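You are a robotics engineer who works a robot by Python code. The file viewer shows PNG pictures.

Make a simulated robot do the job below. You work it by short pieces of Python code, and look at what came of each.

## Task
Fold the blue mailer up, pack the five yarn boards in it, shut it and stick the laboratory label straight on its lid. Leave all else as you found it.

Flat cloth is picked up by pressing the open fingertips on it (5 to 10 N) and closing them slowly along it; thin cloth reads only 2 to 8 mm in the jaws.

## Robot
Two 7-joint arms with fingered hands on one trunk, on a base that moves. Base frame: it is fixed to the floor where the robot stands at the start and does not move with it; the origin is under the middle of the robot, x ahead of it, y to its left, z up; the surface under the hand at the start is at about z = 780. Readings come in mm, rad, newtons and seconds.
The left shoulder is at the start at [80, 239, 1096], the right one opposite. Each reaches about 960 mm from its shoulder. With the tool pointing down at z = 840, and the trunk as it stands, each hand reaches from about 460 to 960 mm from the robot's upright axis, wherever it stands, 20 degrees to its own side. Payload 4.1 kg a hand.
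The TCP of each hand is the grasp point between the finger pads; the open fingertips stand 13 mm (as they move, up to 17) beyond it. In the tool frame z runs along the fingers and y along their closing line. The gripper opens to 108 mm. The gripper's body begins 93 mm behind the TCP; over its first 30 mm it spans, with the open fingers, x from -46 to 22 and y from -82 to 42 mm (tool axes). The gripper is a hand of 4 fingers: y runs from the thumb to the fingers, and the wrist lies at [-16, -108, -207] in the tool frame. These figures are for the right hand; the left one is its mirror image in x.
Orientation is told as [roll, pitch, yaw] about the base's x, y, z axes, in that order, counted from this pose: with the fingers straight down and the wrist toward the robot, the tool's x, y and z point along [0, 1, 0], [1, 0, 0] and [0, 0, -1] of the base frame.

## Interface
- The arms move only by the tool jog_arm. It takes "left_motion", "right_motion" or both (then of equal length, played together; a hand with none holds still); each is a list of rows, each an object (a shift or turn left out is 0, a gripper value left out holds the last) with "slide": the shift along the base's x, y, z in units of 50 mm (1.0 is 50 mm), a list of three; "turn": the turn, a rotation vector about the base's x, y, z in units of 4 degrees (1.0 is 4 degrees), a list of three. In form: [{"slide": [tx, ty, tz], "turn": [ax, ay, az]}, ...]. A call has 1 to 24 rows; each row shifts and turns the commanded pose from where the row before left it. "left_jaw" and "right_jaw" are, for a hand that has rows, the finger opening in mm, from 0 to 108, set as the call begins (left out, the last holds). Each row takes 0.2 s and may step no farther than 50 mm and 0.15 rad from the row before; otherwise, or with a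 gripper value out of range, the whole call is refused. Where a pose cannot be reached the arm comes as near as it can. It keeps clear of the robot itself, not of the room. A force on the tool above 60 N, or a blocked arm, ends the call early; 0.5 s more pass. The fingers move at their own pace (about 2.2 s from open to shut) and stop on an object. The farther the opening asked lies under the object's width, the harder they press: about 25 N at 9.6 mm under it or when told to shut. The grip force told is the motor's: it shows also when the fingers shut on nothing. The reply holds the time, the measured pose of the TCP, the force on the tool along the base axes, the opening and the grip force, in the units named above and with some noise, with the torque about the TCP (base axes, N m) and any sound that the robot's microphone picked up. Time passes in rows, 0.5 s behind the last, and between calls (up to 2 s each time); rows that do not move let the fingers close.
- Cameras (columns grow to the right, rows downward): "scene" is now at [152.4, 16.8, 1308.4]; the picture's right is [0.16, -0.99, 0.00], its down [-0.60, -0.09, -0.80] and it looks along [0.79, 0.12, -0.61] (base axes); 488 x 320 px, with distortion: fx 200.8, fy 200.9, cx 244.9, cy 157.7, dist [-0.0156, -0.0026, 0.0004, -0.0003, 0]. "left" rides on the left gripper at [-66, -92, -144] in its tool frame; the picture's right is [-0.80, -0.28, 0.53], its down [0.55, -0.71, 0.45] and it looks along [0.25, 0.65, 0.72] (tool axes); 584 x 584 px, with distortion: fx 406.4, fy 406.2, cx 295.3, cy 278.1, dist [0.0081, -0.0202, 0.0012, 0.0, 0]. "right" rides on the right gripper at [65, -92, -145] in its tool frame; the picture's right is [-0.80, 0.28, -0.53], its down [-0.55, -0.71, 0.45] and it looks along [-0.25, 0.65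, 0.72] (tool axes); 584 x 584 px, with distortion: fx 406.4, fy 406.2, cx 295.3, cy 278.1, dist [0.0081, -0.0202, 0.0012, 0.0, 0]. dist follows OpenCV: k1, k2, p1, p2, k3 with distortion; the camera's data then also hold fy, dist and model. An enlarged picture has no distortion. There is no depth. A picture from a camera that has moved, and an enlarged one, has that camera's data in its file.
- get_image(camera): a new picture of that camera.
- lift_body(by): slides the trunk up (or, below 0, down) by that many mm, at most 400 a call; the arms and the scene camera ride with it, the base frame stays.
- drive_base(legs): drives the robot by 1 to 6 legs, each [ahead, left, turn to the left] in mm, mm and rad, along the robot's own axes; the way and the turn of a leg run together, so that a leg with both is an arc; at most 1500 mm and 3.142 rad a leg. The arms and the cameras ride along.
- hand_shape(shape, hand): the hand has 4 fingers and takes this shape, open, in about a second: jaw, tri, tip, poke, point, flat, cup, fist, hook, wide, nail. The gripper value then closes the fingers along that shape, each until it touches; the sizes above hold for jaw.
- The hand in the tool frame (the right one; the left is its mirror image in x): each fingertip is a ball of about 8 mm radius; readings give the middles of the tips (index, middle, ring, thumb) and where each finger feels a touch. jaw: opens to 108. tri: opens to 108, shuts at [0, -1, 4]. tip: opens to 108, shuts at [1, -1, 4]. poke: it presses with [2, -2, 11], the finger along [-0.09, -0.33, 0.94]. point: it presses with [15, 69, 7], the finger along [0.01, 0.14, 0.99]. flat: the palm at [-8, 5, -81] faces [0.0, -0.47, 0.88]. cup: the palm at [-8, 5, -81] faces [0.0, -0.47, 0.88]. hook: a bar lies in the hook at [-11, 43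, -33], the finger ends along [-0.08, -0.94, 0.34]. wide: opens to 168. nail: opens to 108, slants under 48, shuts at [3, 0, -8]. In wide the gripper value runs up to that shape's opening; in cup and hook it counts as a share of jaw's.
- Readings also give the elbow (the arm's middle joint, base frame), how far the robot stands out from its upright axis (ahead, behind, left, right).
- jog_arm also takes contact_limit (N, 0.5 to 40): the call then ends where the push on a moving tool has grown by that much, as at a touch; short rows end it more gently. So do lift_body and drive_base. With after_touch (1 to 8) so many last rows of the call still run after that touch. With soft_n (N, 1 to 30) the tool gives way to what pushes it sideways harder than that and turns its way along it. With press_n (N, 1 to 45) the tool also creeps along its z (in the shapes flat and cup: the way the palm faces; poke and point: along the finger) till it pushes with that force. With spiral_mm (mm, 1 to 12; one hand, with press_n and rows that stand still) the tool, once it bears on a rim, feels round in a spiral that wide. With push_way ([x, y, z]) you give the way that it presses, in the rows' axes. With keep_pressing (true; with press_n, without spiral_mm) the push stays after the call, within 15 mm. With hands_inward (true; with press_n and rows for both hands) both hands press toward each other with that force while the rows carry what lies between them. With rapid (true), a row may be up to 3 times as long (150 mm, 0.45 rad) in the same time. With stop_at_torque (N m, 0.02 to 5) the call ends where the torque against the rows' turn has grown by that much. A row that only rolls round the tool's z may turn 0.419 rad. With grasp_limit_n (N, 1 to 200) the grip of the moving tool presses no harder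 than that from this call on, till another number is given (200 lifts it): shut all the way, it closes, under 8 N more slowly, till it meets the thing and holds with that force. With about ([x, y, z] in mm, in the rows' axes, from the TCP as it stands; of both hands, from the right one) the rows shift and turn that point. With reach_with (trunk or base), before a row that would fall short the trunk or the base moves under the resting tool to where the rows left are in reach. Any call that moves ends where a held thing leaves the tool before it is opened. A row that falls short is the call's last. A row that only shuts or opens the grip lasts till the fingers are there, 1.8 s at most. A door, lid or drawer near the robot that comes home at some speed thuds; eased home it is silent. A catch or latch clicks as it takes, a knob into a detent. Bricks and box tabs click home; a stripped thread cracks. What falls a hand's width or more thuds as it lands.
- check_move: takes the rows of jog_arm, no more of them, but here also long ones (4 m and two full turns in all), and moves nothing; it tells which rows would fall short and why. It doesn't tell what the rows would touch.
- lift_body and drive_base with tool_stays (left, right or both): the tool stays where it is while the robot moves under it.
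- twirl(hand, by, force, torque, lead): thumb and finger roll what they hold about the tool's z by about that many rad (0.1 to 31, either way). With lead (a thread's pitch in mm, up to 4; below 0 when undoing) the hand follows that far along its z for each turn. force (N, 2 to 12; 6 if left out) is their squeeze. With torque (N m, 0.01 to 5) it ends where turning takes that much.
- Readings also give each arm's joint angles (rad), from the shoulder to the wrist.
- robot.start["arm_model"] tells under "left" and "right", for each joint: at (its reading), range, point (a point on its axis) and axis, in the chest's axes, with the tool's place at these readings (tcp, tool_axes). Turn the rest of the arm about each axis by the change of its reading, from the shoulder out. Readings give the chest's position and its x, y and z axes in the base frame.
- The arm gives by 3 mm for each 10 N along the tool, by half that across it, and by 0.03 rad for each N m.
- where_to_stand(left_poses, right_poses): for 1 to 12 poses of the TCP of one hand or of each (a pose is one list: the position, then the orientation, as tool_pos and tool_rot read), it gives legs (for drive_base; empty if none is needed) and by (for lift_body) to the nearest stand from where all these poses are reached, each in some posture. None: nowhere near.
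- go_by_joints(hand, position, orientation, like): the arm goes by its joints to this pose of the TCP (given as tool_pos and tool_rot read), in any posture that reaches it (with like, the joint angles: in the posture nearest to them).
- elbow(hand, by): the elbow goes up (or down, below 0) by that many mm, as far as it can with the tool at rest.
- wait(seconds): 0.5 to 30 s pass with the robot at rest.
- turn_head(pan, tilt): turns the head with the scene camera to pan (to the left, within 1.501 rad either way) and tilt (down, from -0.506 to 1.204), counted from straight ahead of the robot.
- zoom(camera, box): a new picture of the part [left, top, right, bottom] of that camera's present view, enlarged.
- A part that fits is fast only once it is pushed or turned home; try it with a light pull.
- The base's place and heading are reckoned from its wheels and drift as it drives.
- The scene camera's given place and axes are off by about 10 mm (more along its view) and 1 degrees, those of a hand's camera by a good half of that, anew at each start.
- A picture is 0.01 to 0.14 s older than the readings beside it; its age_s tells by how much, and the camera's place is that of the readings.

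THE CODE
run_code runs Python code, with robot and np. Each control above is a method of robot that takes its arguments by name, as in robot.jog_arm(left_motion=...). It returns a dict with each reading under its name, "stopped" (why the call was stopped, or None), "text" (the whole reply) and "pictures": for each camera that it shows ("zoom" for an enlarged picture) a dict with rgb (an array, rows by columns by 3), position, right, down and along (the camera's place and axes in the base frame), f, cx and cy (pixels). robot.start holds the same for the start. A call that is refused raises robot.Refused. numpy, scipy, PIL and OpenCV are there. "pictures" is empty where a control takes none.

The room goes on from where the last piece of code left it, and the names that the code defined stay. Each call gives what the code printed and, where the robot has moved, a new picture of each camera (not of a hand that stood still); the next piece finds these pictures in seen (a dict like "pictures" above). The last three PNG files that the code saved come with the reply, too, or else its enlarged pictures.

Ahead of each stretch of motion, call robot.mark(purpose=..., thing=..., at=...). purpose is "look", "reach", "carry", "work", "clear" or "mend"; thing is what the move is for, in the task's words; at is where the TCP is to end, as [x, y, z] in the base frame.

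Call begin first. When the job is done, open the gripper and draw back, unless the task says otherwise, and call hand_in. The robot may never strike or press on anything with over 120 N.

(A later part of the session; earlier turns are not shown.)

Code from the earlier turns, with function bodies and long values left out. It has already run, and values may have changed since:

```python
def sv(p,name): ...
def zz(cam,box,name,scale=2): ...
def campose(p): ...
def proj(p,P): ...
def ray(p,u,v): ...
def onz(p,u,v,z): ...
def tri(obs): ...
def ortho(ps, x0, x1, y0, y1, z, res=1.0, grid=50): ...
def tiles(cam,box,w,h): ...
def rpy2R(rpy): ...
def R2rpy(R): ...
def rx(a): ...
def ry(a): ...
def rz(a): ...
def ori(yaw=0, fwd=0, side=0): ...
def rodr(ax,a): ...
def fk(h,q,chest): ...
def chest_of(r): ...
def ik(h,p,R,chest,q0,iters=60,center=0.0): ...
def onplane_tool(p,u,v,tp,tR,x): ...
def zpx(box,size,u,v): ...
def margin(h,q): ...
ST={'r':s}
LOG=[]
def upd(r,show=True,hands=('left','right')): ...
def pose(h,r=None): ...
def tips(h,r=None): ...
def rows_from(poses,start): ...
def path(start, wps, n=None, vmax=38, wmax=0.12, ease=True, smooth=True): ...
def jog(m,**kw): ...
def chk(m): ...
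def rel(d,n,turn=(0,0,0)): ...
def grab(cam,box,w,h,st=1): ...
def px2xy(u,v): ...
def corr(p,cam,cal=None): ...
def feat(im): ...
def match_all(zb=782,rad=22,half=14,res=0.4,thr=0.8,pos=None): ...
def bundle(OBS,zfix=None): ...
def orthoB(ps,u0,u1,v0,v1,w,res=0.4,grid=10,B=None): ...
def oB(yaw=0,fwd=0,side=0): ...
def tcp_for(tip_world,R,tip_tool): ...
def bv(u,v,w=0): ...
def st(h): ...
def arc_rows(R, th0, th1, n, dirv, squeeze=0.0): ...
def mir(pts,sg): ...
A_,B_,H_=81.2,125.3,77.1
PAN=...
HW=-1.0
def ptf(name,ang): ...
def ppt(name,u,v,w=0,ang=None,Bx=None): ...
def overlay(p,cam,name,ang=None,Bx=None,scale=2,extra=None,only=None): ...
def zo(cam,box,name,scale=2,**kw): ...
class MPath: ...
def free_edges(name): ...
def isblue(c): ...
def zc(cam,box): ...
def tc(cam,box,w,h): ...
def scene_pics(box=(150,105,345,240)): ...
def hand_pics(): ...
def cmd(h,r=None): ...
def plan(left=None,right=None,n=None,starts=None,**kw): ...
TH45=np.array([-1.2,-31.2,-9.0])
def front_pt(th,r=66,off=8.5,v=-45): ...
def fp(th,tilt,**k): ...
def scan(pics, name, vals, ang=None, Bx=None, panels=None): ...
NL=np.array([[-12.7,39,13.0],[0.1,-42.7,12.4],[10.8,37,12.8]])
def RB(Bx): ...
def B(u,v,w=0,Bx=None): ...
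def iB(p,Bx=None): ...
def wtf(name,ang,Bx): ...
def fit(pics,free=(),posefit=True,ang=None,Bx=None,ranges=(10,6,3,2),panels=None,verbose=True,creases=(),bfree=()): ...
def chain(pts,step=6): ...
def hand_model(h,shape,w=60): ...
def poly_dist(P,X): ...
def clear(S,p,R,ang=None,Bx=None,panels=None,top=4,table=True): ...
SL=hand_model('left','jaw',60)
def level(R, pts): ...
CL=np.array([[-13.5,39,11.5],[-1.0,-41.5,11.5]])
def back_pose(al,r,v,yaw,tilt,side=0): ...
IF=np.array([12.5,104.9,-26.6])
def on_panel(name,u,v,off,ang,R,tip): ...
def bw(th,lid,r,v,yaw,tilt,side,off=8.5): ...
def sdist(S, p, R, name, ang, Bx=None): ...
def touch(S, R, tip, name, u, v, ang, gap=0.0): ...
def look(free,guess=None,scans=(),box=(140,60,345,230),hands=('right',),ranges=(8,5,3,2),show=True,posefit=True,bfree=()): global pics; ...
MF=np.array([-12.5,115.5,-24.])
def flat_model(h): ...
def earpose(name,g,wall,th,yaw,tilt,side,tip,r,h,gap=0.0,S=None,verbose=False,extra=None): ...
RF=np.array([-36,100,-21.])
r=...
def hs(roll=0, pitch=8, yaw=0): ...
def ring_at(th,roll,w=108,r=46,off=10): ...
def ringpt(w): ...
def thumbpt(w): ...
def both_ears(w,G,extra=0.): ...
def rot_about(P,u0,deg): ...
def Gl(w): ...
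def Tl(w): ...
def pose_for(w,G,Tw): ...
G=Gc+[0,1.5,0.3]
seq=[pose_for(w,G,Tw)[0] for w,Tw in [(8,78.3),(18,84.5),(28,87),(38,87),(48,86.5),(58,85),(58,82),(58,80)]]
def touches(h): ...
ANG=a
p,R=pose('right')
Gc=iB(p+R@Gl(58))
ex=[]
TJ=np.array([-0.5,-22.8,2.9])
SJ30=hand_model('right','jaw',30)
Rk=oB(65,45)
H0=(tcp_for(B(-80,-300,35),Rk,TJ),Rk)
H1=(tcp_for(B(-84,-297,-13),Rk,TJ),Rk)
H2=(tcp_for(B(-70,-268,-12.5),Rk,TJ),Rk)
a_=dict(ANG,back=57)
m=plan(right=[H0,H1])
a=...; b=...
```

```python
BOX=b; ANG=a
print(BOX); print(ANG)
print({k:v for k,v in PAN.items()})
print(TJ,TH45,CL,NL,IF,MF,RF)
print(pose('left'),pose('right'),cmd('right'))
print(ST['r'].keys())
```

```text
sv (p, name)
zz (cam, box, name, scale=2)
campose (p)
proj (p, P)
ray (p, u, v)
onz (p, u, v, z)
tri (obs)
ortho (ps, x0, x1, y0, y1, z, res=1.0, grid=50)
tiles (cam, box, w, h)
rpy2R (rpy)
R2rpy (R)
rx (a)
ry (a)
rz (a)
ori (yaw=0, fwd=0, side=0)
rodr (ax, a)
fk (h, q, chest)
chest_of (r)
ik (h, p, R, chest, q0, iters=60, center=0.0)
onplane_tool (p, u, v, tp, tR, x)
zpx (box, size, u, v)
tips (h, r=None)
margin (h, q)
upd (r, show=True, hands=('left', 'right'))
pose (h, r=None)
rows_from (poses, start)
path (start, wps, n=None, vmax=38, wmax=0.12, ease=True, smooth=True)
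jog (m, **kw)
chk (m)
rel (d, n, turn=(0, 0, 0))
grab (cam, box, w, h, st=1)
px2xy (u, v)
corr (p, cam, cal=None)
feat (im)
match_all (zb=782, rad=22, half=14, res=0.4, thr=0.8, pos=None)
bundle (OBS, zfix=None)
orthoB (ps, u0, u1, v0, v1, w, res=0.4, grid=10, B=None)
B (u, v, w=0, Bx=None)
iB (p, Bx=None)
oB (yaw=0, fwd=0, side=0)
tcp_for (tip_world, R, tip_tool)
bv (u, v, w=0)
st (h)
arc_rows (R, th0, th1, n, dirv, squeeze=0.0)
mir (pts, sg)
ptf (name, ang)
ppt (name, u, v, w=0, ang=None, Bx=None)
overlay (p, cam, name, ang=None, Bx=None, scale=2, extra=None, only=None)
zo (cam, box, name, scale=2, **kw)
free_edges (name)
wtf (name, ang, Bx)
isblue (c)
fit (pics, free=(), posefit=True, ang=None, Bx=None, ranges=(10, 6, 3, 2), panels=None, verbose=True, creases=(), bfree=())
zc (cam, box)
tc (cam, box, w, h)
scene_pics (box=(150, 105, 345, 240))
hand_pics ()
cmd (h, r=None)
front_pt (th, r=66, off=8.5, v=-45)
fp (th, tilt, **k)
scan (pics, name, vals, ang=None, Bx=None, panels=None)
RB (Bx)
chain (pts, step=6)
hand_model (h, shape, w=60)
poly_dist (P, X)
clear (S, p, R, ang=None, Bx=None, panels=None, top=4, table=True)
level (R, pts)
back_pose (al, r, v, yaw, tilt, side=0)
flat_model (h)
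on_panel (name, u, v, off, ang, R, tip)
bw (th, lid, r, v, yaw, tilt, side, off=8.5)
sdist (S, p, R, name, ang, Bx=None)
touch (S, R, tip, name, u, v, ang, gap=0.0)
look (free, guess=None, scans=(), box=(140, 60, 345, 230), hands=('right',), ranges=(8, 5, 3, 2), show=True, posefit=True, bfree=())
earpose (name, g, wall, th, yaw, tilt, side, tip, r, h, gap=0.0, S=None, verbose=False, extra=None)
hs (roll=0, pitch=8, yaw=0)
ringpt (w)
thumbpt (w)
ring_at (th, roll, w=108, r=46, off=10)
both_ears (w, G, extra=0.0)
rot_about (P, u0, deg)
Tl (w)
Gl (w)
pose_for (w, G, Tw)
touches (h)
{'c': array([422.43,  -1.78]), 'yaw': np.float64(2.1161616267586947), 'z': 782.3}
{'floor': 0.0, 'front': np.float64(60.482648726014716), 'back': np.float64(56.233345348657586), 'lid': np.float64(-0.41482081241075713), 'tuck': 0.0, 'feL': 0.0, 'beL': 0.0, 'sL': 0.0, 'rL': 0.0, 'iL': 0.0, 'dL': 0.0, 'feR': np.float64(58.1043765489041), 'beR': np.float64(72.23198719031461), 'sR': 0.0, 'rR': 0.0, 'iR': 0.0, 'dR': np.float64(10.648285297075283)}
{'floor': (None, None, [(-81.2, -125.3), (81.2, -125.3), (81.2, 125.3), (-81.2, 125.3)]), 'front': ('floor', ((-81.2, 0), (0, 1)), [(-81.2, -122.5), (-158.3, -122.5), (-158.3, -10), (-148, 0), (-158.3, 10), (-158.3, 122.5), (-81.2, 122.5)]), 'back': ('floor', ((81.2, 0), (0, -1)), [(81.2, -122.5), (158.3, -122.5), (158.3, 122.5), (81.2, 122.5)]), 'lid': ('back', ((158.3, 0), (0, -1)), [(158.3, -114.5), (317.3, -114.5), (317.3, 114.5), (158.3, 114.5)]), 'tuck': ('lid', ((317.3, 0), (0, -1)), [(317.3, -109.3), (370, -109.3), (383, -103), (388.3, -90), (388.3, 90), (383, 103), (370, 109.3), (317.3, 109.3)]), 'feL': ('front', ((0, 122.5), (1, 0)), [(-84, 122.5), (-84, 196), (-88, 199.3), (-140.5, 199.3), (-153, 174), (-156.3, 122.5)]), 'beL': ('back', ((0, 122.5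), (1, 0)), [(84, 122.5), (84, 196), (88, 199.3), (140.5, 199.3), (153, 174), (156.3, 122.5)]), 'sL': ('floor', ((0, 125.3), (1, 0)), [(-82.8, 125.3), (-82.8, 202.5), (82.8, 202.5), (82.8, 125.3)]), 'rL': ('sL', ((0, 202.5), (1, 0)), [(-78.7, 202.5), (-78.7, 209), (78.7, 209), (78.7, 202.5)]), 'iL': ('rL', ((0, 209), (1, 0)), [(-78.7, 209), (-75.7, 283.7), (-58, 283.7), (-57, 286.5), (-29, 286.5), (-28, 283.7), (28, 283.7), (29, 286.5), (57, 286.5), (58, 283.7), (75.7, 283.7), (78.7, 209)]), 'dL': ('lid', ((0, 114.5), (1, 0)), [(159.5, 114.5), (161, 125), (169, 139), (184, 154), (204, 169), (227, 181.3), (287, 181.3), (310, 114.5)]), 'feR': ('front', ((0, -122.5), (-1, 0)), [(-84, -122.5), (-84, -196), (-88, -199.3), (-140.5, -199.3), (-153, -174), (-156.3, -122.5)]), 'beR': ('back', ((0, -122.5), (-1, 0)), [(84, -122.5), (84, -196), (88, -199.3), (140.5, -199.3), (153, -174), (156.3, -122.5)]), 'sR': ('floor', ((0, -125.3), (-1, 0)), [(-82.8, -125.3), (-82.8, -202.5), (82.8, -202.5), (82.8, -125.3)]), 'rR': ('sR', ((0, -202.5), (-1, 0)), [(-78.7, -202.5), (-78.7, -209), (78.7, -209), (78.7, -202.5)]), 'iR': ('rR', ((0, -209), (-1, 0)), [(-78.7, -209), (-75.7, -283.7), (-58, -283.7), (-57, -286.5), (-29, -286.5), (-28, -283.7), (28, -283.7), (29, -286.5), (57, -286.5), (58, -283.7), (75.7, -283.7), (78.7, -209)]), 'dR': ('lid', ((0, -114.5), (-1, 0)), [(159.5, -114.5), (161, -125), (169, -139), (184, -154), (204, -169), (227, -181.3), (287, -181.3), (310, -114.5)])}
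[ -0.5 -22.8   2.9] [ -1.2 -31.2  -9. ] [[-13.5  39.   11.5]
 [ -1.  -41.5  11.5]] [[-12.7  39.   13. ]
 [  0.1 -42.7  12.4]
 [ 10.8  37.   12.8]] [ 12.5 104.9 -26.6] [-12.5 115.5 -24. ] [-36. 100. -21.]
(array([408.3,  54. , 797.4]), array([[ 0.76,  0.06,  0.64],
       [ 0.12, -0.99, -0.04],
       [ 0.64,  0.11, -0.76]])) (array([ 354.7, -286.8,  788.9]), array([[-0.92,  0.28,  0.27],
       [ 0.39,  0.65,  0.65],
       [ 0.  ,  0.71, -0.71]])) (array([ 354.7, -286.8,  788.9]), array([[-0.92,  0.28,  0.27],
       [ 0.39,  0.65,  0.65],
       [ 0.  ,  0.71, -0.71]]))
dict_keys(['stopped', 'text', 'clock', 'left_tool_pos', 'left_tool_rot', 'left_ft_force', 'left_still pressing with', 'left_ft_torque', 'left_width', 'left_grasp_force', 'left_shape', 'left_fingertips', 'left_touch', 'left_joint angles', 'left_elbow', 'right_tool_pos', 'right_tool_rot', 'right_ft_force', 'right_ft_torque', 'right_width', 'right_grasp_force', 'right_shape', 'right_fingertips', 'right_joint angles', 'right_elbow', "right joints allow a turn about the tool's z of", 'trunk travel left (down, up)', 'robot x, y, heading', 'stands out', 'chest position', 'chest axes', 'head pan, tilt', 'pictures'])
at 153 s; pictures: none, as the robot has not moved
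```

```python
p=robot.get_image(camera='scene')['pictures']['scene']
zo('scene',(140,60,380,260),'s1.png',ang=ANG,Bx=BOX)
pr=robot.get_image(camera='right')['pictures']['right']
overlay(corr(pr,'right'),'right','r1.png',ang=ANG,Bx=BOX)
print(ST['r']['text'])
```

```text
clock: 152.9
left_tool_pos: [408.3, 54.0, 797.4]
left_tool_rot: [0.694, -0.106, -1.508]
left_ft_force: [-1.0, 2.2, 21.5]
left_still pressing with: 22
left_ft_torque: [-0.22, -0.03, -0.1]
left_width: 59.4
left_grasp_force: 0.1
left_shape: jaw
left_fingertips: [[-8.1, 36.7, 5.7], [10.2, 37.4, 3.6], [27.1, 38.8, -1.0], [3.6, -37.5, 3.4]]
left_touch: [[-13.4, 40.6, 12.5], -, -, [-0.3, -42.3, 13.2]]
left_joint angles: [0.428, 0.744, -0.735, 2.314, 0.555, -0.991, -0.461]
left_elbow: [90.2, 430.0, 836.5]
right_tool_pos: [354.7, -286.8, 788.9]
right_tool_rot: [0.007, -0.788, 1.167]
right_ft_force: [-1.3, -0.4, 0.3]
right_ft_torque: [-0.04, -0.01, 0.0]
right_width: 31.3
right_grasp_force: 0.2
right_shape: jaw
right_fingertips: [[7.6, 23.6, 3.8], [-9.5, 22.6, 4.1], [-28.3, 23.1, -0.2], [-0.6, -24.6, 3.2]]
right_joint angles: [0.023, 0.52, 0.241, 2.037, 1.799, -1.269, -0.937]
right_elbow: [-49.5, -476.7, 762.9]
right joints allow a turn about the tool's z of: [2.269, -2.793]
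trunk travel left (down, up): [-598.0, 342.0]
robot x, y, heading: [-157.8, -40.7, 0.001]
stands out: [600.0, 289.0, 551.0, 514.0]
chest position: [-156.8, -39.2, 1090.5]
chest axes: [[1.0, -0.0002, -0.0006], [0.0002, 1.0, 0.0004], [0.0006, -0.0004, 1.0]]
head pan, tilt: [0.002, 0.75]
at 153 s; pictures: s1.png, r1.png
```

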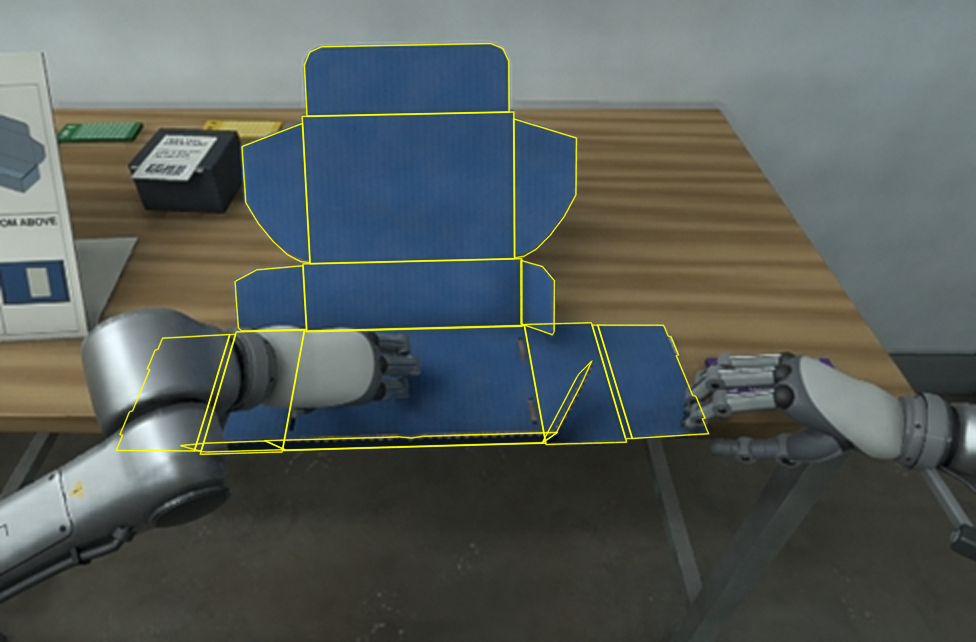

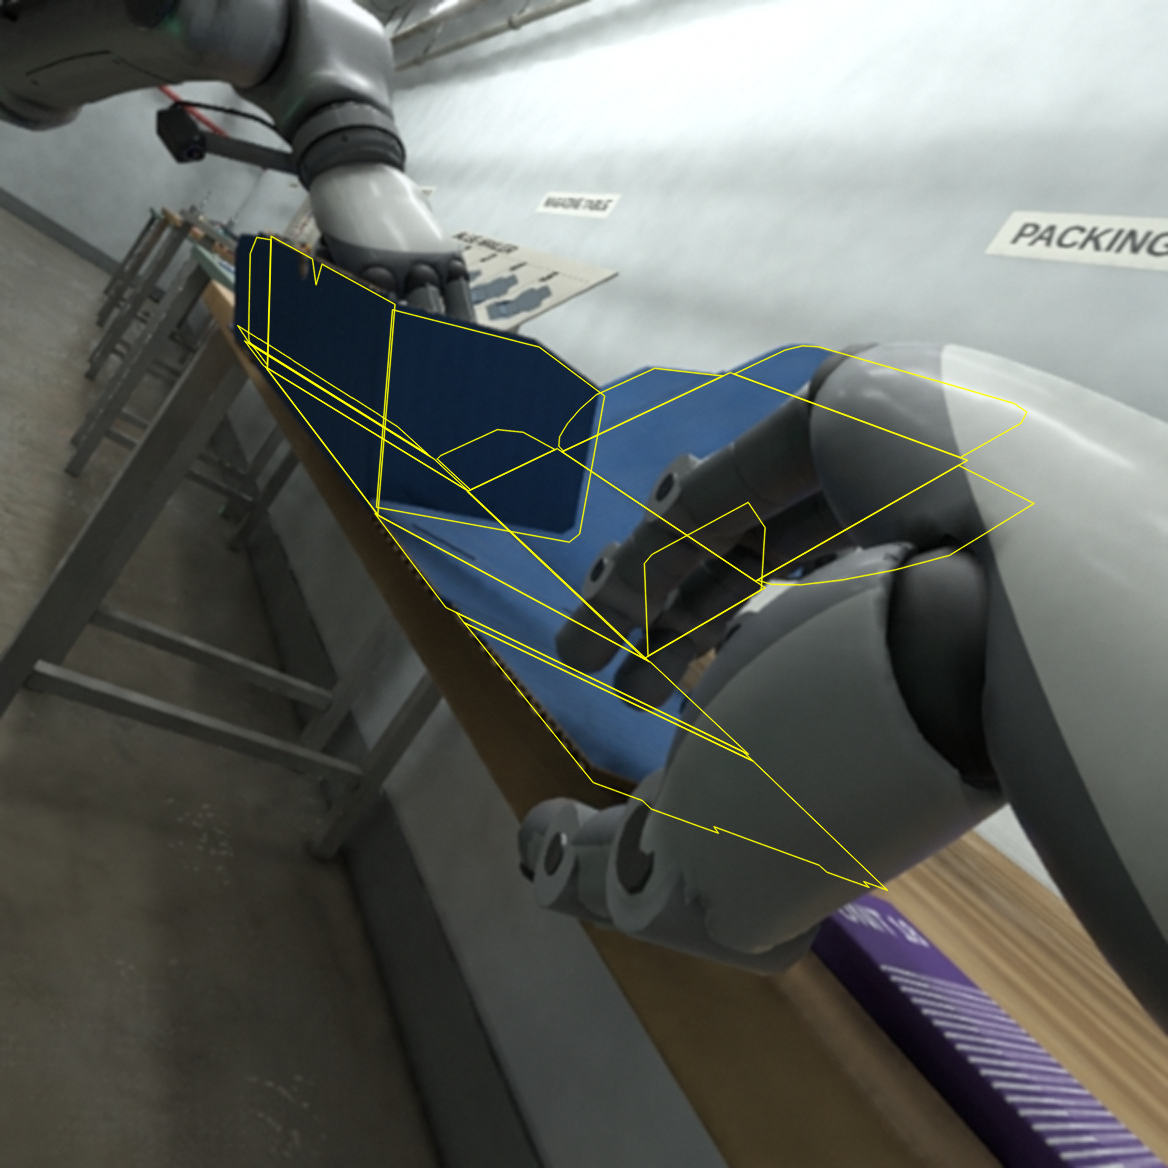

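```python
Rk=oB(65,45)
def side_pose(al,u,R,r=269,bend=6,name='iR',tip=TJ,off=10.2):
    a_=dict(ANG); s=name[-1]; sg=1 if s=='L' else -1
    a_.update({'s'+s:al,'r'+s:bend,'i'+s:bend})
    return tcp_for(ppt(name,u,sg*r,-off,a_),R,tip),a_
H2=tcp_for(B(-70,-268,-14.5),Rk,TJ)
for al,u in [(0,-70),(10,-70),(20,-66),(35,-58),(50,-52),(70,-50),(90,-50),(100,-50),(108,-50)]:
    p,a_=side_pose(al,u,Rk,bend=6 if al>0 else 0)
    print(al,p.round(0),iB(p+Rk@TJ).round(0),clear(SJ30,p,Rk,a_,top=5))
q=ST['r']['right_joint angles']; ch=chest_of(ST['r'])
for al,u in [(0,-70),(35,-58),(70,-50),(108,-50)]:
    p,a_=side_pose(al,u,Rk); q,e,er,_=ik('right',p,Rk,ch,q); print(al,q.round(2),round(e,1),round(margin('right',q),2))
```

```text
0 [ 367. -260.  790.] [ -70. -269.  -10.] [(-2.6, 'thumb', 'iR'), (4.4, 'thumb', 'table'), (13.8, 'index', 'iR'), (13.8, 'middle', 'iR'), (16.0, 'ring', 'iR')]
10 [ 367. -258.  829.] [ -70. -267.   28.] [(-0.0, 'thumb', 'iR'), (19.5, 'ring', 'iR'), (21.1, 'middle', 'iR'), (24.1, 'index', 'iR'), (25.0, 'thumb', 'table')]
20 [ 371. -250.  853.] [ -66. -259.   52.] [(0.0, 'thumb', 'iR'), (19.3, 'ring', 'iR'), (22.5, 'middle', 'iR'), (26.8, 'index', 'iR'), (47.4, 'thumb', 'table')]
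35 [ 378. -232.  886.] [ -58. -241.   85.] [(0.1, 'thumb', 'iR'), (16.9, 'ring', 'iR'), (22.4, 'middle', 'iR'), (28.3, 'index', 'iR'), (47.9, 'index', 'feR')]
50 [ 383. -205.  913.] [ -52. -215.  112.] [(0.2, 'thumb', 'iR'), (13.6, 'ring', 'iR'), (19.6, 'middle', 'iR'), (26.7, 'index', 'iR'), (51.2, 'thumb', 'feR')]
70 [ 384. -161.  936.] [ -50. -171.  136.] [(0.2, 'thumb', 'iR'), (11.9, 'ring', 'iR'), (14.5, 'middle', 'iR'), (21.3, 'index', 'iR'), (46.0, 'thumb', 'feR')]
90 [ 382. -112.  944.] [ -50. -121.  143.] [(0.3, 'thumb', 'iR'), (12.9, 'middle', 'iR'), (14.0, 'ring', 'iR'), (18.4, 'index', 'iR'), (52.8, 'thumb', 'rR')]
100 [381. -87. 941.] [-50. -96. 140.] [(0.3, 'thumb', 'iR'), (13.9, 'middle', 'iR'), (15.7, 'ring', 'iR'), (18.4, 'index', 'iR'), (51.4, 'thumb', 'rR')]
108 [380. -67. 935.] [-50. -77. 135.] [(0.3, 'thumb', 'iR'), (15.1, 'middle', 'iR'), (17.5, 'ring', 'iR'), (19.2, 'index', 'iR'), (49.1, 'thumb', 'rR')]
0 [ 0.07  0.51  0.18  2.06  1.73 -1.23 -0.87] 0.0 0.45
35 [ 0.19  0.55  0.16  2.19  1.66 -1.19 -0.61] 0.0 0.32
70 [ 0.32  0.52  0.01  2.3   1.45 -1.12 -0.36] 0.0 0.22
108 [ 0.38  0.39 -0.22  2.33  1.14 -1.08 -0.22] 0.0 0.18
at 153 s; pictures: none, as the robot has not moved
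```

```python
pe,_=side_pose(65,-50,Rk)
robot.mark(purpose='work',thing='right side wall of the blue mailer',at=[float(x) for x in pe])
s0=cmd('right')
P1=path(s0,[(H2,Rk)],n=4)
wp=[(tcp_for(B(-70,-268,0),Rk,TJ),Rk)]+[(side_pose(al,u,Rk)[0],Rk) for al,u in [(8,-69),(20,-65),(35,-58),(50,-52),(65,-50)]]
P2=path((H2,Rk),wp,n=12)
r=jog({'right_motion':rows_from(P1+P2,s0)})
touches('right');touches('left');st('right')
a,b=look(['sR','rR','iR','feR','beR','front','back'],guess={'sR':65,'rR':6,'iR':6,'feR':72,'beR':80},box=(140,60,380,240))
```

```text
t 156.7 stopped: None
  left pos [408.7, 54.1, 797.1] rpy [ 39.6  -5.9 -86.4] F [0.8, 0.5, 21.3] T [-0.04, -0.09, 0.06] w 59.7 g 0.1
  right pos [382.7, -174.6, 930.6] rpy [  0.3 -44.5  67. ] F [-0.6, -0.9, 0.1] T [0.01, -0.02, 0.01] w 30.4 g 0.0
  > left_touch: [[-12.0, 40.0, 12.0], -, -, [0.0, -41.9, 12.1]]
  > right_touch: [-, -, -, [2.1, -17.1, 7.7]]
  > right joints allow a turn about the tool's z of: [0.873, -3.316]
  touches(box) right [None, None, None, [-50.9, -176.5, 130.8]]
  touches(box) left [[-12.2, 14.8, 2.1], None, None, [-5.0, 97.3, 1.2]]
   right tips(box) [[-44.7, -150.4, 162.1], [-50.9, -184.3, 129.6]] tool [[7.6, 23.6, 3.8], [-1.2, -23.0, 3.6]]
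fit c [422.8  -1.9] yaw 2.15 {} {'sR': 63.4, 'rR': 12.3, 'iR': 1.6, 'feR': 76.1, 'beR': 73.8, 'front': 60.7, 'back': 55.6} inl lid:2/4 tuck:93/93 dL:80/93 iR:132/138 dR:126/140 floor:84/91 back:6/9 beL:55/69 sL:5/21 feR:112/119 beR:75/76 sR:59/70 front:64/66 feL:14/16 iL:15/27
at 157 s; pictures: scene, right, z2.png, z3.png
```

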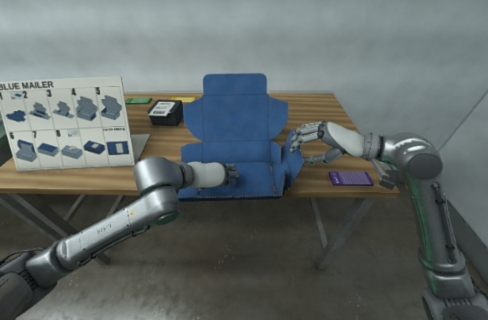

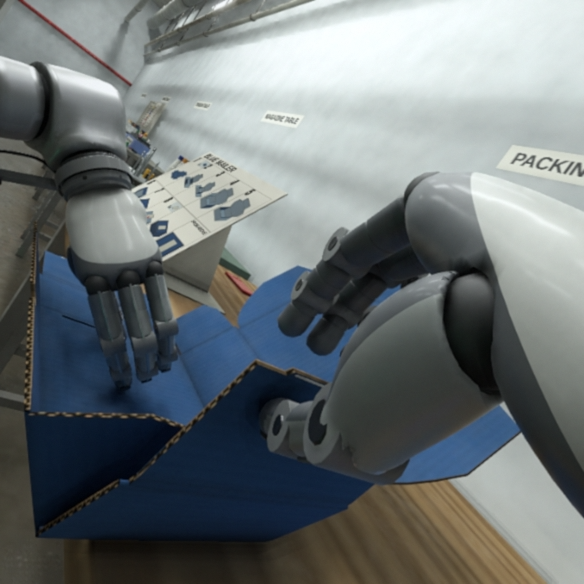

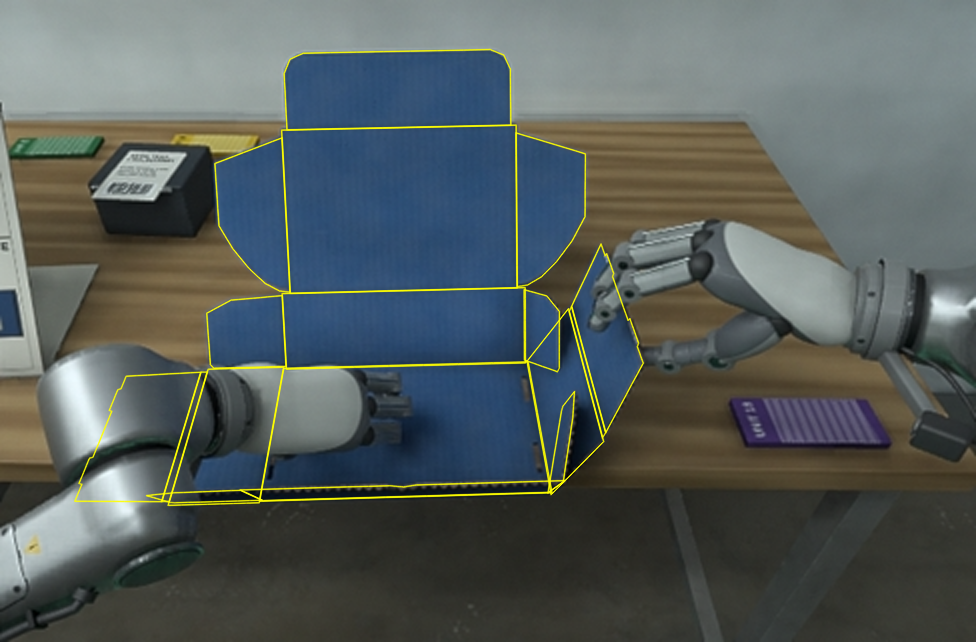

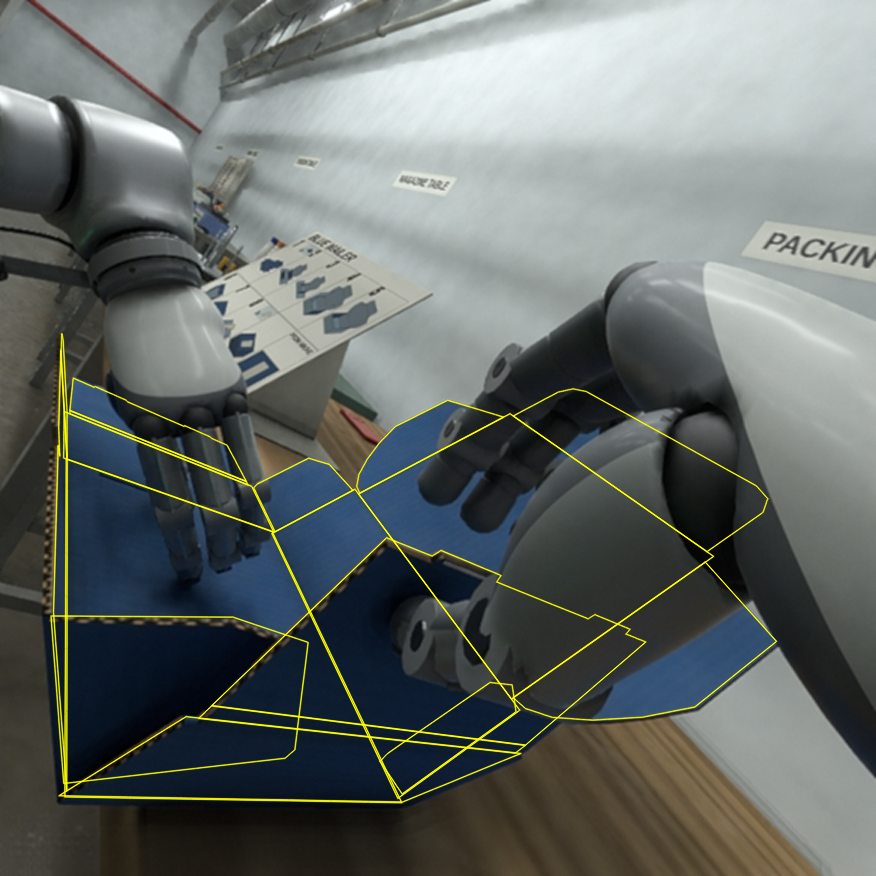

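```python
BOX=b; ANG=a
s0=cmd('right')
wp=[(side_pose(al,-45,Rk,bend=7)[0],Rk) for al in (80,95,108)]
robot.mark(purpose='work',thing='right side wall of the blue mailer',at=[float(x) for x in wp[-1][0]])
r=jog(plan(right=wp,n=8))
touches('right');touches('left');st('right')
a,b=look(['sR','rR','iR','feR','beR','front','back'],guess={'sR':103,'rR':12,'iR':10,'feR':110,'beR':110},box=(140,60,380,240))
```

```text
t 158.7 stopped: None
  left pos [408.6, 53.9, 797.1] rpy [ 39.6  -6.  -86.5] F [-0.2, 0.3, 21.5] T [-0.03, -0.04, 0.0] w 59.8 g 0.1
  right pos [385.3, -65.0, 936.2] rpy [ -0.1 -45.   67.2] F [-0.4, -2.1, 0.9] T [-0.08, -0.03, 0.03] w 30.0 g 0.0
  > left_touch: [[-13.6, 39.5, 13.3], -, -, [-0.2, -42.3, 12.3]]
  > right_touch: [-, -, -, [1.9, -28.3, 13.6]]
  > right joints allow a turn about the tool's z of: [1.047, -6.283]
  touches(box) right [None, None, None, [-45.9, -70.3, 124.3]]
  touches(box) left [[-13.1, 15.0, 0.1], None, None, [-5.4, 97.5, 0.9]]
   right tips(box) [[-38.5, -40.9, 167.9], [-44.1, -76.0, 134.8]] tool [[7.6, 23.6, 3.8], [-2.2, -24.0, 3.0]]
fit c [421.5  -1.6] yaw 1.98 {} {'sR': 103.5, 'rR': 12.4, 'iR': 13.1, 'feR': 113.4, 'beR': 117.8, 'front': 61.0, 'back': 53.3} inl lid:2/4 tuck:93/93 dL:60/79 dR:54/64 back:4/5 beL:43/57 sL:9/11 feR:18/31 beR:13/13 iR:75/84 floor:15/27 front:55/67 feL:15/16 iL:14/19
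at 159 s; pictures: scene, right, z2.png, z3.png
```

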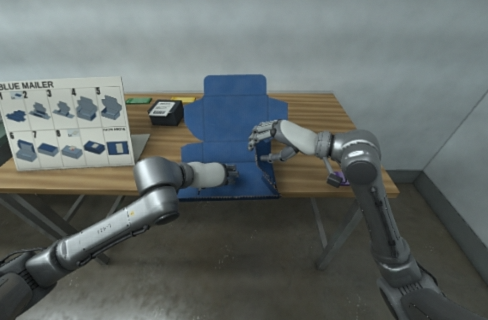

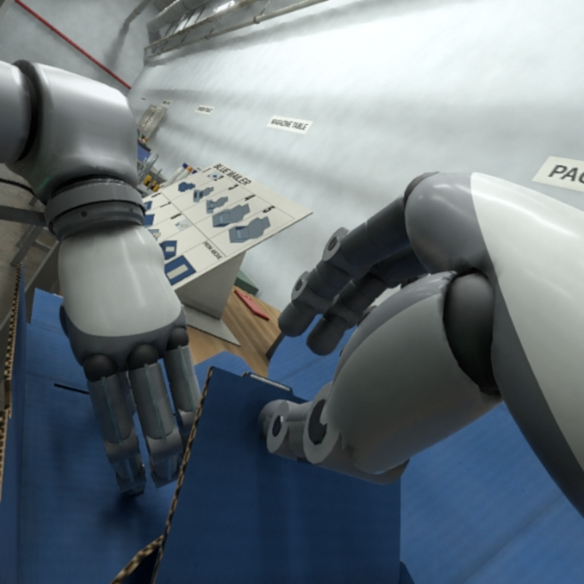

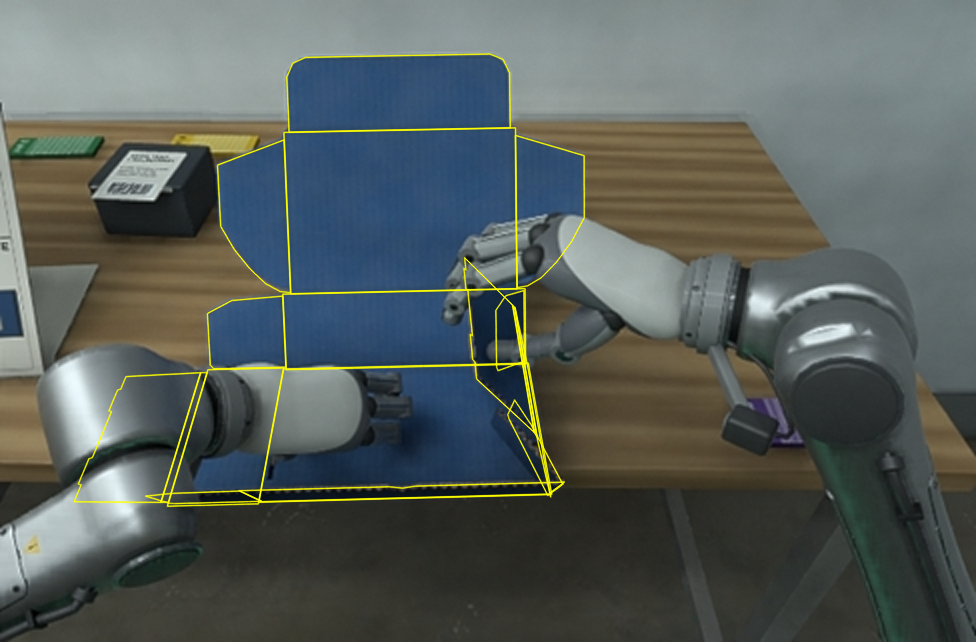

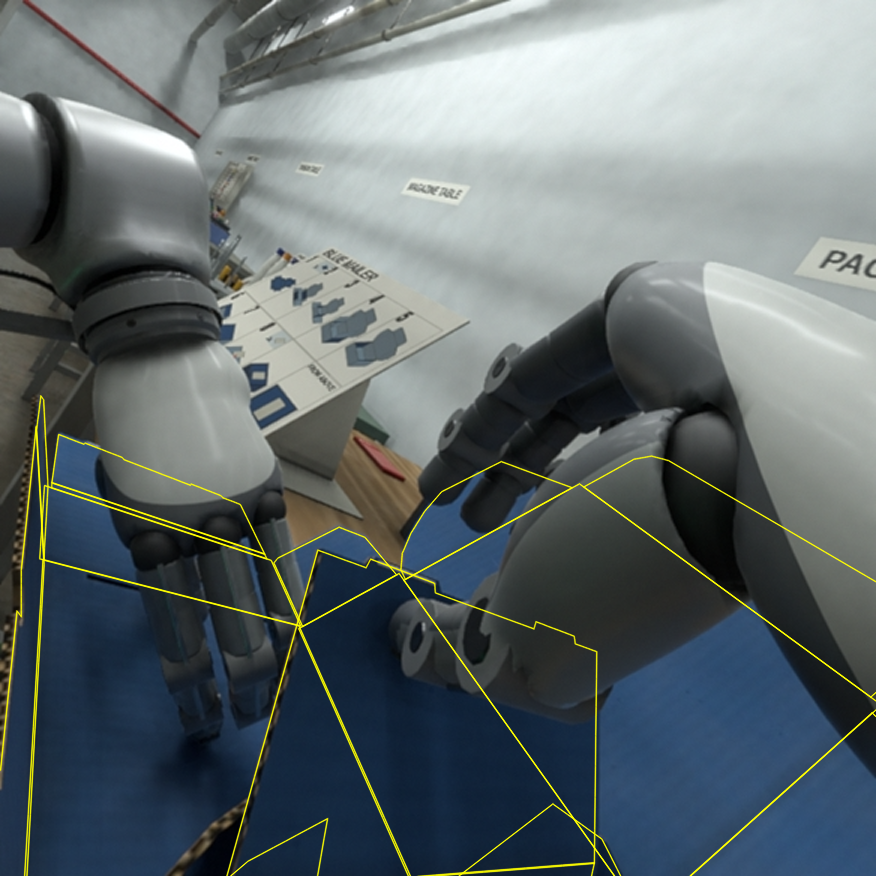

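```python
for i,L_ in enumerate(LOG):
    print(i,L_.get('clock'),'L',L_['left_tool_pos'],np.degrees(L_['left_tool_rot']).round(0),L_['left_shape'],round(L_['left_width']),'| R',L_['right_tool_pos'],np.degrees(L_['right_tool_rot']).round(0),L_['right_shape'],round(L_['right_width']),np.round(L_['right_ft_force'],0))
```

```text
0 1.8 L [500.7, 317.5, 1033.0] [-0.  0. -0.] jaw 108 | R [525.5, -187.9, 1028.2] [-0.  0. -0.] jaw 108 [-1.  0. -0.]
1 2.9 L [500.6, 317.1, 1033.3] [-0.  0. -0.] jaw 108 | R [525.4, -188.3, 1028.2] [-0.  0. -0.] jaw 108 [-0. -0. -0.]
2 3.8 L [500.5, 317.0, 1033.3] [-0.  0. -0.] jaw 108 | R [525.3, -188.3, 1028.3] [-0.  0. -0.] nail 100 [-1. -0.  0.]
3 10.1 L [585.1, -32.6, 852.1] [  0.  -0. -80.] jaw 60 | R [423.5, -167.7, 834.8] [0. 0. 2.] nail 36 [0. 0. 0.]
4 11.8 L [558.3, -32.4, 800.9] [  0.  -0. -83.] jaw 60 | R [413.6, -159.0, 793.0] [ 0. -4.  2.] nail 36 [ 1. -0. -0.]
5 14.5 L [558.8, -33.1, 795.4] [  0.  -0. -83.] jaw 60 | R [413.3, -159.2, 793.2] [ 0. -4.  2.] nail 36 [ 0. -0.  0.]
6 16.6 L [558.9, -33.1, 795.2] [  0.  -1. -83.] jaw 60 | R [413.3, -159.0, 782.5] [ 0. -4.  2.] nail 37 [-0. -0.  4.]
7 18.7 L [559.0, -33.2, 795.4] [  0.   0. -83.] jaw 61 | R [420.0, -158.4, 782.2] [ 0. -4.  2.] nail 37 [-4.  1.  3.]
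8 21.1 L [559.2, -33.6, 794.8] [  0.  -0. -83.] jaw 60 | R [424.5, -157.8, 799.6] [ 0. -4.  2.] nail 36 [ 0. -0.  1.]
9 22.6 L [559.2, -33.8, 794.9] [  0.  -0. -83.] jaw 60 | R [413.7, -159.5, 788.8] [ -0. -11.   2.] nail 36 [ 0. -0. -0.]
10 24.0 L [559.2, -34.1, 795.1] [  0.  -0. -83.] jaw 61 | R [413.5, -160.1, 789.8] [ -0. -11.   2.] nail 36 [-1.  0.  0.]
11 27.3 L [559.2, -33.8, 794.9] [  0.  -0. -83.] jaw 60 | R [421.4, -158.3, 785.2] [  0. -10.   2.] nail 36 [-4.  0.  4.]
12 28.9 L [559.3, -33.6, 794.7] [  0.  -0. -83.] jaw 60 | R [422.4, -160.4, 785.4] [ -0. -10.   2.] nail 37 [-9. -2.  5.]
13 31.6 L [559.7, -33.3, 795.1] [  0.  -0. -83.] jaw 60 | R [429.4, -158.9, 800.5] [ -0. -11.   2.] nail 36 [ 1. -0. -1.]
14 33.3 L [564.0, -39.9, 795.0] [ -0.  -0. -83.] jaw 104 | R [418.7, -149.3, 815.7] [  0. -22.   3.] nail 45 [ 1. -1. -0.]
15 35.4 L [564.1, -40.2, 794.9] [ -0.  -1. -83.] jaw 105 | R [417.8, -148.9, 815.2] [  0. -22.   3.] nail 45 [-1.  1.  0.]
16 37.9 L [565.9, -34.2, 793.5] [  0.  -1. -86.] jaw 105 | R [418.2, -149.9, 815.7] [  0. -22.   3.] nail 45 [-0.  1.  0.]
17 39.2 L [564.1, -44.4, 794.6] [ 12.  -1. -87.] jaw 105 | R [418.5, -149.5, 815.7] [  0. -22.   3.] nail 45 [ 0. -0.  0.]
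18 41.0 L [561.5, -43.8, 791.5] [ 12.  -2. -87.] jaw 108 | R [418.1, -149.4, 815.8] [  0. -22.   3.] nail 45 [ 1. -0.  0.]
19 43.3 L [561.4, -31.0, 793.2] [ 16.  -2. -92.] jaw 104 | R [418.4, -149.9, 815.6] [  0. -22.   3.] nail 45 [-1.  0.  0.]
20 47.3 L [591.2, 157.4, 801.3] [-0.  5. -3.] jaw 60 | R [632.0, -294.6, 790.6] [-0.  8.  0.] nail 46 [ 0. -0.  0.]
21 49.2 L [591.5, 158.0, 795.7] [-0.  5. -3.] jaw 60 | R [631.7, -295.2, 785.9] [0. 8. 0.] nail 44 [ 1. -0.  5.]
22 51.5 L [584.9, 171.2, 796.8] [-0.  5. -3.] jaw 60 | R [595.4, -273.8, 785.8] [-0.  8.  0.] nail 45 [ 1. -1.  3.]
23 53.1 L [585.8, 231.4, 795.9] [-0.  5. -3.] jaw 60 | R [596.6, -211.9, 784.8] [-0.  8.  0.] nail 46 [1. 1. 2.]
24 56.8 L [457.3, 233.4, 799.2] [-0.  5. -3.] jaw 59 | R [469.0, -210.0, 786.2] [0. 8. 0.] nail 44 [-3.  0.  4.]
25 60.3 L [431.1, 60.2, 799.7] [  0.  -0. -85.] jaw 61 | R [280.2, -45.0, 775.3] [  0. -24.   0.] nail 46 [ 1. -0.  1.]
26 61.9 L [432.4, 61.3, 795.8] [  0.  -0. -85.] jaw 61 | R [279.8, -45.2, 774.9] [  0. -24.   0.] nail 46 [ 0.  0. -0.]
27 65.4 L [432.8, 59.0, 798.1] [  0.  -1. -85.] jaw 60 | R [328.0, -46.7, 830.4] [ -0. -15.   0.] nail 46 [-2. -1. -4.]
28 66.5 L [431.5, 59.4, 795.4] [  0.  -0. -85.] jaw 60 | R [327.9, -46.5, 830.4] [ -0. -15.   0.] nail 46 [-2. -1. -4.]
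29 69.6 L [431.8, 59.1, 794.9] [  0.  -0. -85.] jaw 60 | R [388.8, -44.9, 840.5] [ 0. -6. -0.] nail 46 [-4.  0.  0.]
30 71.6 L [431.7, 59.4, 795.2] [  0.  -1. -85.] jaw 60 | R [344.2, -47.6, 831.3] [-0. -6.  1.] nail 45 [-1.  0.  0.]
31 75.1 L [431.8, 59.4, 795.3] [  1.  -0. -85.] jaw 60 | R [420.8, -45.8, 822.4] [-0. -5.  1.] nail 47 [-12.  -1.  16.]
32 78.0 L [431.7, 59.1, 795.4] [  0.  -0. -85.] jaw 62 | R [342.6, -48.4, 826.5] [-0. -6.  1.] nail 46 [ 0. -1.  0.]
33 82.1 L [431.6, 59.3, 795.3] [  0.  -0. -85.] jaw 60 | R [467.7, -339.6, 949.7] [ 0. -0. 26.] nail 46 [-0.  0. -0.]
34 87.0 L [431.6, 59.2, 794.9] [  0.  -0. -85.] jaw 60 | R [597.2, -327.4, 867.3] [-0. -0. 64.] nail 46 [ 1.  0. -1.]
35 87.9 L [431.5, 58.9, 795.0] [  1.  -1. -85.] jaw 61 | R [597.2, -327.4, 867.5] [-0. -0. 64.] flat 104 [-0.  1.  0.]
36 92.1 L [358.8, 54.8, 797.6] [ 12.  -0. -79.] jaw 59 | R [670.8, -290.9, 766.3] [ -0. -24.  67.] flat 0 [ 0. -0. -1.]
37 94.4 L [358.0, 53.3, 793.0] [ 12.  -1. -79.] jaw 59 | R [669.9, -289.7, 766.6] [ -0. -24.  67.] flat 0 [ 0. -0.  1.]
38 97.8 L [357.8, 53.4, 793.9] [ 12.  -1. -80.] jaw 60 | R [653.7, -223.8, 757.7] [  0. -25.  68.] flat 0 [ 0.  0. -1.]
39 99.9 L [409.7, 57.1, 802.8] [ 39.  -6. -86.] jaw 60 | R [655.2, -223.7, 756.3] [  0. -25.  68.] flat 0 [-1.  0. -0.]
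40 102.2 L [408.4, 55.3, 796.9] [ 40.  -6. -86.] jaw 61 | R [654.8, -223.9, 756.6] [  1. -25.  68.] flat 104 [ 1. -2. -2.]
41 104.9 L [408.4, 55.5, 796.9] [ 40.  -6. -86.] jaw 60 | R [635.5, -192.0, 801.2] [  0. -35.  79.] flat 0 [ 1. -1. -1.]
42 109.3 L [408.1, 55.2, 797.0] [ 40.  -6. -86.] jaw 60 | R [507.7, -186.2, 835.2] [-16. -10. 104.] flat 104 [0. 0. 2.]
43 111.4 L [408.0, 55.1, 796.7] [ 40.  -6. -86.] jaw 59 | R [488.1, -193.0, 833.1] [-25.  -3. 102.] flat 104 [0. 2. 4.]
44 114.9 L [408.8, 54.7, 796.6] [ 40.  -6. -86.] jaw 60 | R [597.2, -215.0, 802.6] [ -5. -14.  95.] flat 0 [0. 0. 0.]
45 119.5 L [408.8, 54.5, 796.6] [ 40.  -6. -86.] jaw 60 | R [516.4, -205.8, 807.7] [-51.  -9. 101.] flat 0 [ 0. -1.  0.]
46 121.5 L [408.8, 54.3, 796.5] [ 40.  -6. -87.] jaw 60 | R [524.7, -188.5, 799.6] [-51.  -9.  95.] flat 0 [-0. -2.  1.]
47 125.2 L [408.6, 54.4, 796.6] [ 40.  -6. -86.] jaw 61 | R [275.4, -273.1, 776.0] [-10. -14.  85.] flat 0 [1. 0. 0.]
48 129.7 L [408.6, 54.1, 797.2] [ 40.  -6. -86.] jaw 61 | R [401.6, -178.3, 780.6] [-10. -14.  98.] flat 104 [ 0. -1. -0.]
49 132.8 L [408.7, 54.4, 797.1] [ 40.  -6. -86.] jaw 61 | R [427.3, -262.6, 877.3] [ 31. -12.  50.] flat 0 [-2.  0. -1.]
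50 133.7 L [408.7, 54.2, 797.2] [ 40.  -6. -86.] jaw 60 | R [427.7, -263.0, 877.0] [ 31. -12.  50.] jaw 106 [-0.  0. -0.]
51 137.0 L [409.0, 54.6, 796.9] [ 40.  -6. -86.] jaw 60 | R [494.8, -101.9, 898.9] [82.  2.  2.] jaw 106 [0. 0. 0.]
52 139.7 L [408.4, 54.2, 797.5] [ 40.  -6. -86.] jaw 61 | R [412.5, -107.2, 885.0] [82. -4.  3.] jaw 106 [ 0. -0.  3.]
53 142.4 L [409.0, 54.3, 796.9] [ 40.  -6. -86.] jaw 60 | R [424.1, -109.3, 876.4] [ 81. -17.   5.] jaw 32 [0. 0. 5.]
54 144.3 L [408.5, 54.2, 797.3] [ 40.  -6. -86.] jaw 60 | R [430.0, -112.2, 869.9] [ 80. -30.   7.] jaw 2 [ 4. -0.  5.]
55 146.7 L [408.6, 54.0, 797.1] [ 40.  -6. -86.] jaw 60 | R [416.0, -108.2, 876.8] [ 81. -13.   4.] jaw 59 [ 0. -1.  4.]
56 148.8 L [408.6, 54.1, 797.1] [ 40.  -6. -86.] jaw 60 | R [474.4, -155.8, 927.5] [82.  4.  1.] jaw 49 [ 1. -0.  0.]
57 152.9 L [408.3, 54.0, 797.4] [ 40.  -6. -86.] jaw 59 | R [354.7, -286.8, 788.9] [  0. -45.  67.] jaw 31 [-1. -0.  0.]
58 156.7 L [408.7, 54.1, 797.1] [ 40.  -6. -86.] jaw 60 | R [382.7, -174.6, 930.6] [  0. -44.  67.] jaw 30 [-1. -1.  0.]
59 158.7 L [408.6, 53.9, 797.1] [ 40.  -6. -86.] jaw 60 | R [385.3, -65.0, 936.2] [ -0. -45.  67.] jaw 30 [-0. -2.  1.]
at 159 s; pictures: none, as the robot has not moved
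```

```python
BOXn=dict(BOX); 
A_rest=dict(ANG); A_rest.update(sR=38,rR=3,iR=3,feR=66,beR=73,front=61,back=55,lid=0,dR=10)
CARD=np.array([[497,372,780],[497,790,780],[665,790,1037],[665,372,1037]],float)
def card_d(W,rad):
    o=CARD[0]; e1=CARD[1]-o; e2=CARD[3]-o; l1,l2=np.linalg.norm(e1),np.linalg.norm(e2); e1=e1/l1; e2=e2/l2; n=np.cross(e1,e2)
    D=W-o; a1=D@e1; a2=D@e2; a3=D@n
    return np.sqrt((a1-np.clip(a1,0,l1))**2+(a2-np.clip(a2,0,l2))**2+a3**2)-rad
def allpts(S): return np.vstack(list(S.values()))
def cardclear(S,p,R):
    A=allpts(S); return float(card_d(A[:,:3]@R.T+p,A[:,3]).min())
def armclear(h,p,R,q0,ch):
    q,e,er,pts=ik(h,p,R,ch,q0,center=0.02)
    F=np.linspace(pts[3],pts[5],12); return q,e,er,margin(h,q),float(card_d(F,50).min()),float(F[:,2].min()-50-780)
ch=chest_of(ST['r']); qL=np.array(ST['r']['left_joint angles'])
print(A_,HW, [k for k in SL], SL['middle'][-1])
MFl=MF*[-1,1,1]; IFl=IF*[-1,1,1]; RFl=RF*[-1,1,1]
ANG=A_rest
for g,(yw,tl,sd),r_,h_ in [(0,(-70,14,10),62,45),(30,(-75,14,15),62,45),(60,(-82,12,25),62,45),(90,(-90,10,38),62,45),(120,(-95,9,48),62,45),(140,(-95,9,51),62,45)]:
    p,R=earpose('beL',g,'back',57,yw,tl,sd,MFl,r_,h_,S=SL,verbose=True)
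    o=armclear('left',p,R,qL,ch); print('    card',round(cardclear(SL,p,R)),o[0].round(2),np.round(o[1:],2))
for g,(yw,tl,sd),r_,h_ in [(0,(-85,14,10),62,45),(30,(-85,14,10),62,45),(60,(-88,14,10),62,45),(90,(-92,14,10),62,45),(120,(-96,14,10),62,45),(140,(-98,14,10),62,45)]:
    p,R=earpose('feL',g,'front',61,yw,tl,sd,MFl,r_,h_,S=SL,verbose=True)
    o=armclear('left',p,R,qL,ch); print('    card',round(cardclear(SL,p,R)),o[0].round(2),np.round(o[1:],2))
```

```text
81.2 -1.0 ['palm', 'cam', 'index', 'middle', 'ring', 'thumb'] [10.  37.5  3.6  7.5]
0 [233. 274. 926.] ring h,r= 11.0 135.5 [(115.0, 'middle', 'feL'), (117.5, 'index', 'feL'), (117.6, 'ring', 'feL')]
    card 294 [-1.12  1.72  1.05  2.48  2.16 -0.53 -0.81] [  2.06   0.38   0.03 404.27 270.41]
30 [259. 125. 921.] ring h,r= 18.0 113.5 [(72.4, 'thumb', 'feL'), (76.1, 'middle', 'front'), (78.5, 'index', 'front')]
    card 339 [ 0.36  0.62  0.1   2.48  1.48 -1.66 -0.3 ] [ 53.34   8.33   0.03 317.18 -10.69]
60 [446. 213. 815.] middle h,r= 26.0 84.5 [(16.5, 'thumb', 'iL'), (18.8, 'thumb', 'table'), (25.3, 'index', 'sL')]
    card 123 [ 0.5   1.18 -0.56  2.09  1.51 -0.76 -0.85] [  0.     0.     0.43 178.72 145.61]
90 [487. 181. 811.] middle h,r= 45.0 68.5 [(15.1, 'thumb', 'iL'), (16.5, 'thumb', 'rL'), (17.4, 'thumb', 'table')]
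    card 135 [ 0.59  1.12 -0.7   2.03  1.42 -0.64 -1.04] [  0.     0.     0.48 156.33 136.41]
120 [523. 174. 802.] middle h,r= 42.0 2.5 [(0.9, 'middle', 'back'), (1.4, 'ring', 'back'), (4.2, 'index', 'back')]
    card 122 [ 0.67  1.11 -0.83  1.93  1.51 -0.47 -1.31] [  0.     0.     0.58 125.78 109.81]
140 [530. 177. 800.] middle h,r= 44.0 -2.5 [(0.7, 'middle', 'back'), (2.7, 'ring', 'back'), (5.6, 'index', 'back')]
    card 114 [ 0.68  1.12 -0.87  1.92  1.52 -0.4  -1.36] [  0.     0.     0.6  118.96 100.18]
0 [552. 293. 910.] index h,r= 12.0 129.5 [(64.7, 'middle', 'dL'), (65.4, 'ring', 'dL'), (70.5, 'index', 'dL')]
    card 33 [ 0.94  1.04 -0.51  1.34  1.99 -1.35 -1.16] [  0.     0.     0.66  98.66 200.92]
30 [551. 138. 906.] cam h,r= 149.0 226.5 [(4.1, 'ring', 'lid'), (10.1, 'ring', 'dL'), (11.6, 'thumb', 'dL')]
    card 125 [ 0.96  0.89 -0.59  1.59  1.77 -1.17 -0.84] [  0.     0.     0.83 118.6  172.44]
60 [375. 210. 807.] middle h,r= 23.0 82.5 [(5.4, 'thumb', 'iL'), (7.7, 'thumb', 'table'), (21.0, 'index', 'sL')]
    card 161 [ 0.46  1.22 -0.5   2.09  1.86 -0.93 -0.94] [  0.     0.     0.42 184.19 151.65]
90 [368. 173. 798.] middle h,r= 47.0 62.5 [(-3.4, 'thumb', 'iL'), (-2.2, 'thumb', 'rL'), (-0.5, 'thumb', 'table')]
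    card 180 [ 0.51  1.17 -0.57  2.12  1.81 -0.94 -0.92] [  0.     0.     0.4  180.3  142.84]
120 [352. 161. 785.] index h,r= 6.0 2.5 [(-8.1, 'thumb', 'rL'), (-6.3, 'thumb', 'iL'), (-6.1, 'thumb', 'sL')]
    card 184 [ 0.52  1.16 -0.61  2.13  1.82 -0.95 -0.97] [  0.     0.     0.38 179.92 129.72]
140 [347. 164. 780.] index h,r= 20.0 -5.5 [(-9.3, 'thumb', 'iL'), (-5.4, 'thumb', 'rL'), (-4.9, 'index', 'sL')]
    card 181 [ 0.52  1.16 -0.62  2.12  1.86 -0.96 -1.03] [  0.     0.     0.39 176.44 124.85]
at 159 s; pictures: none, as the robot has not moved
```

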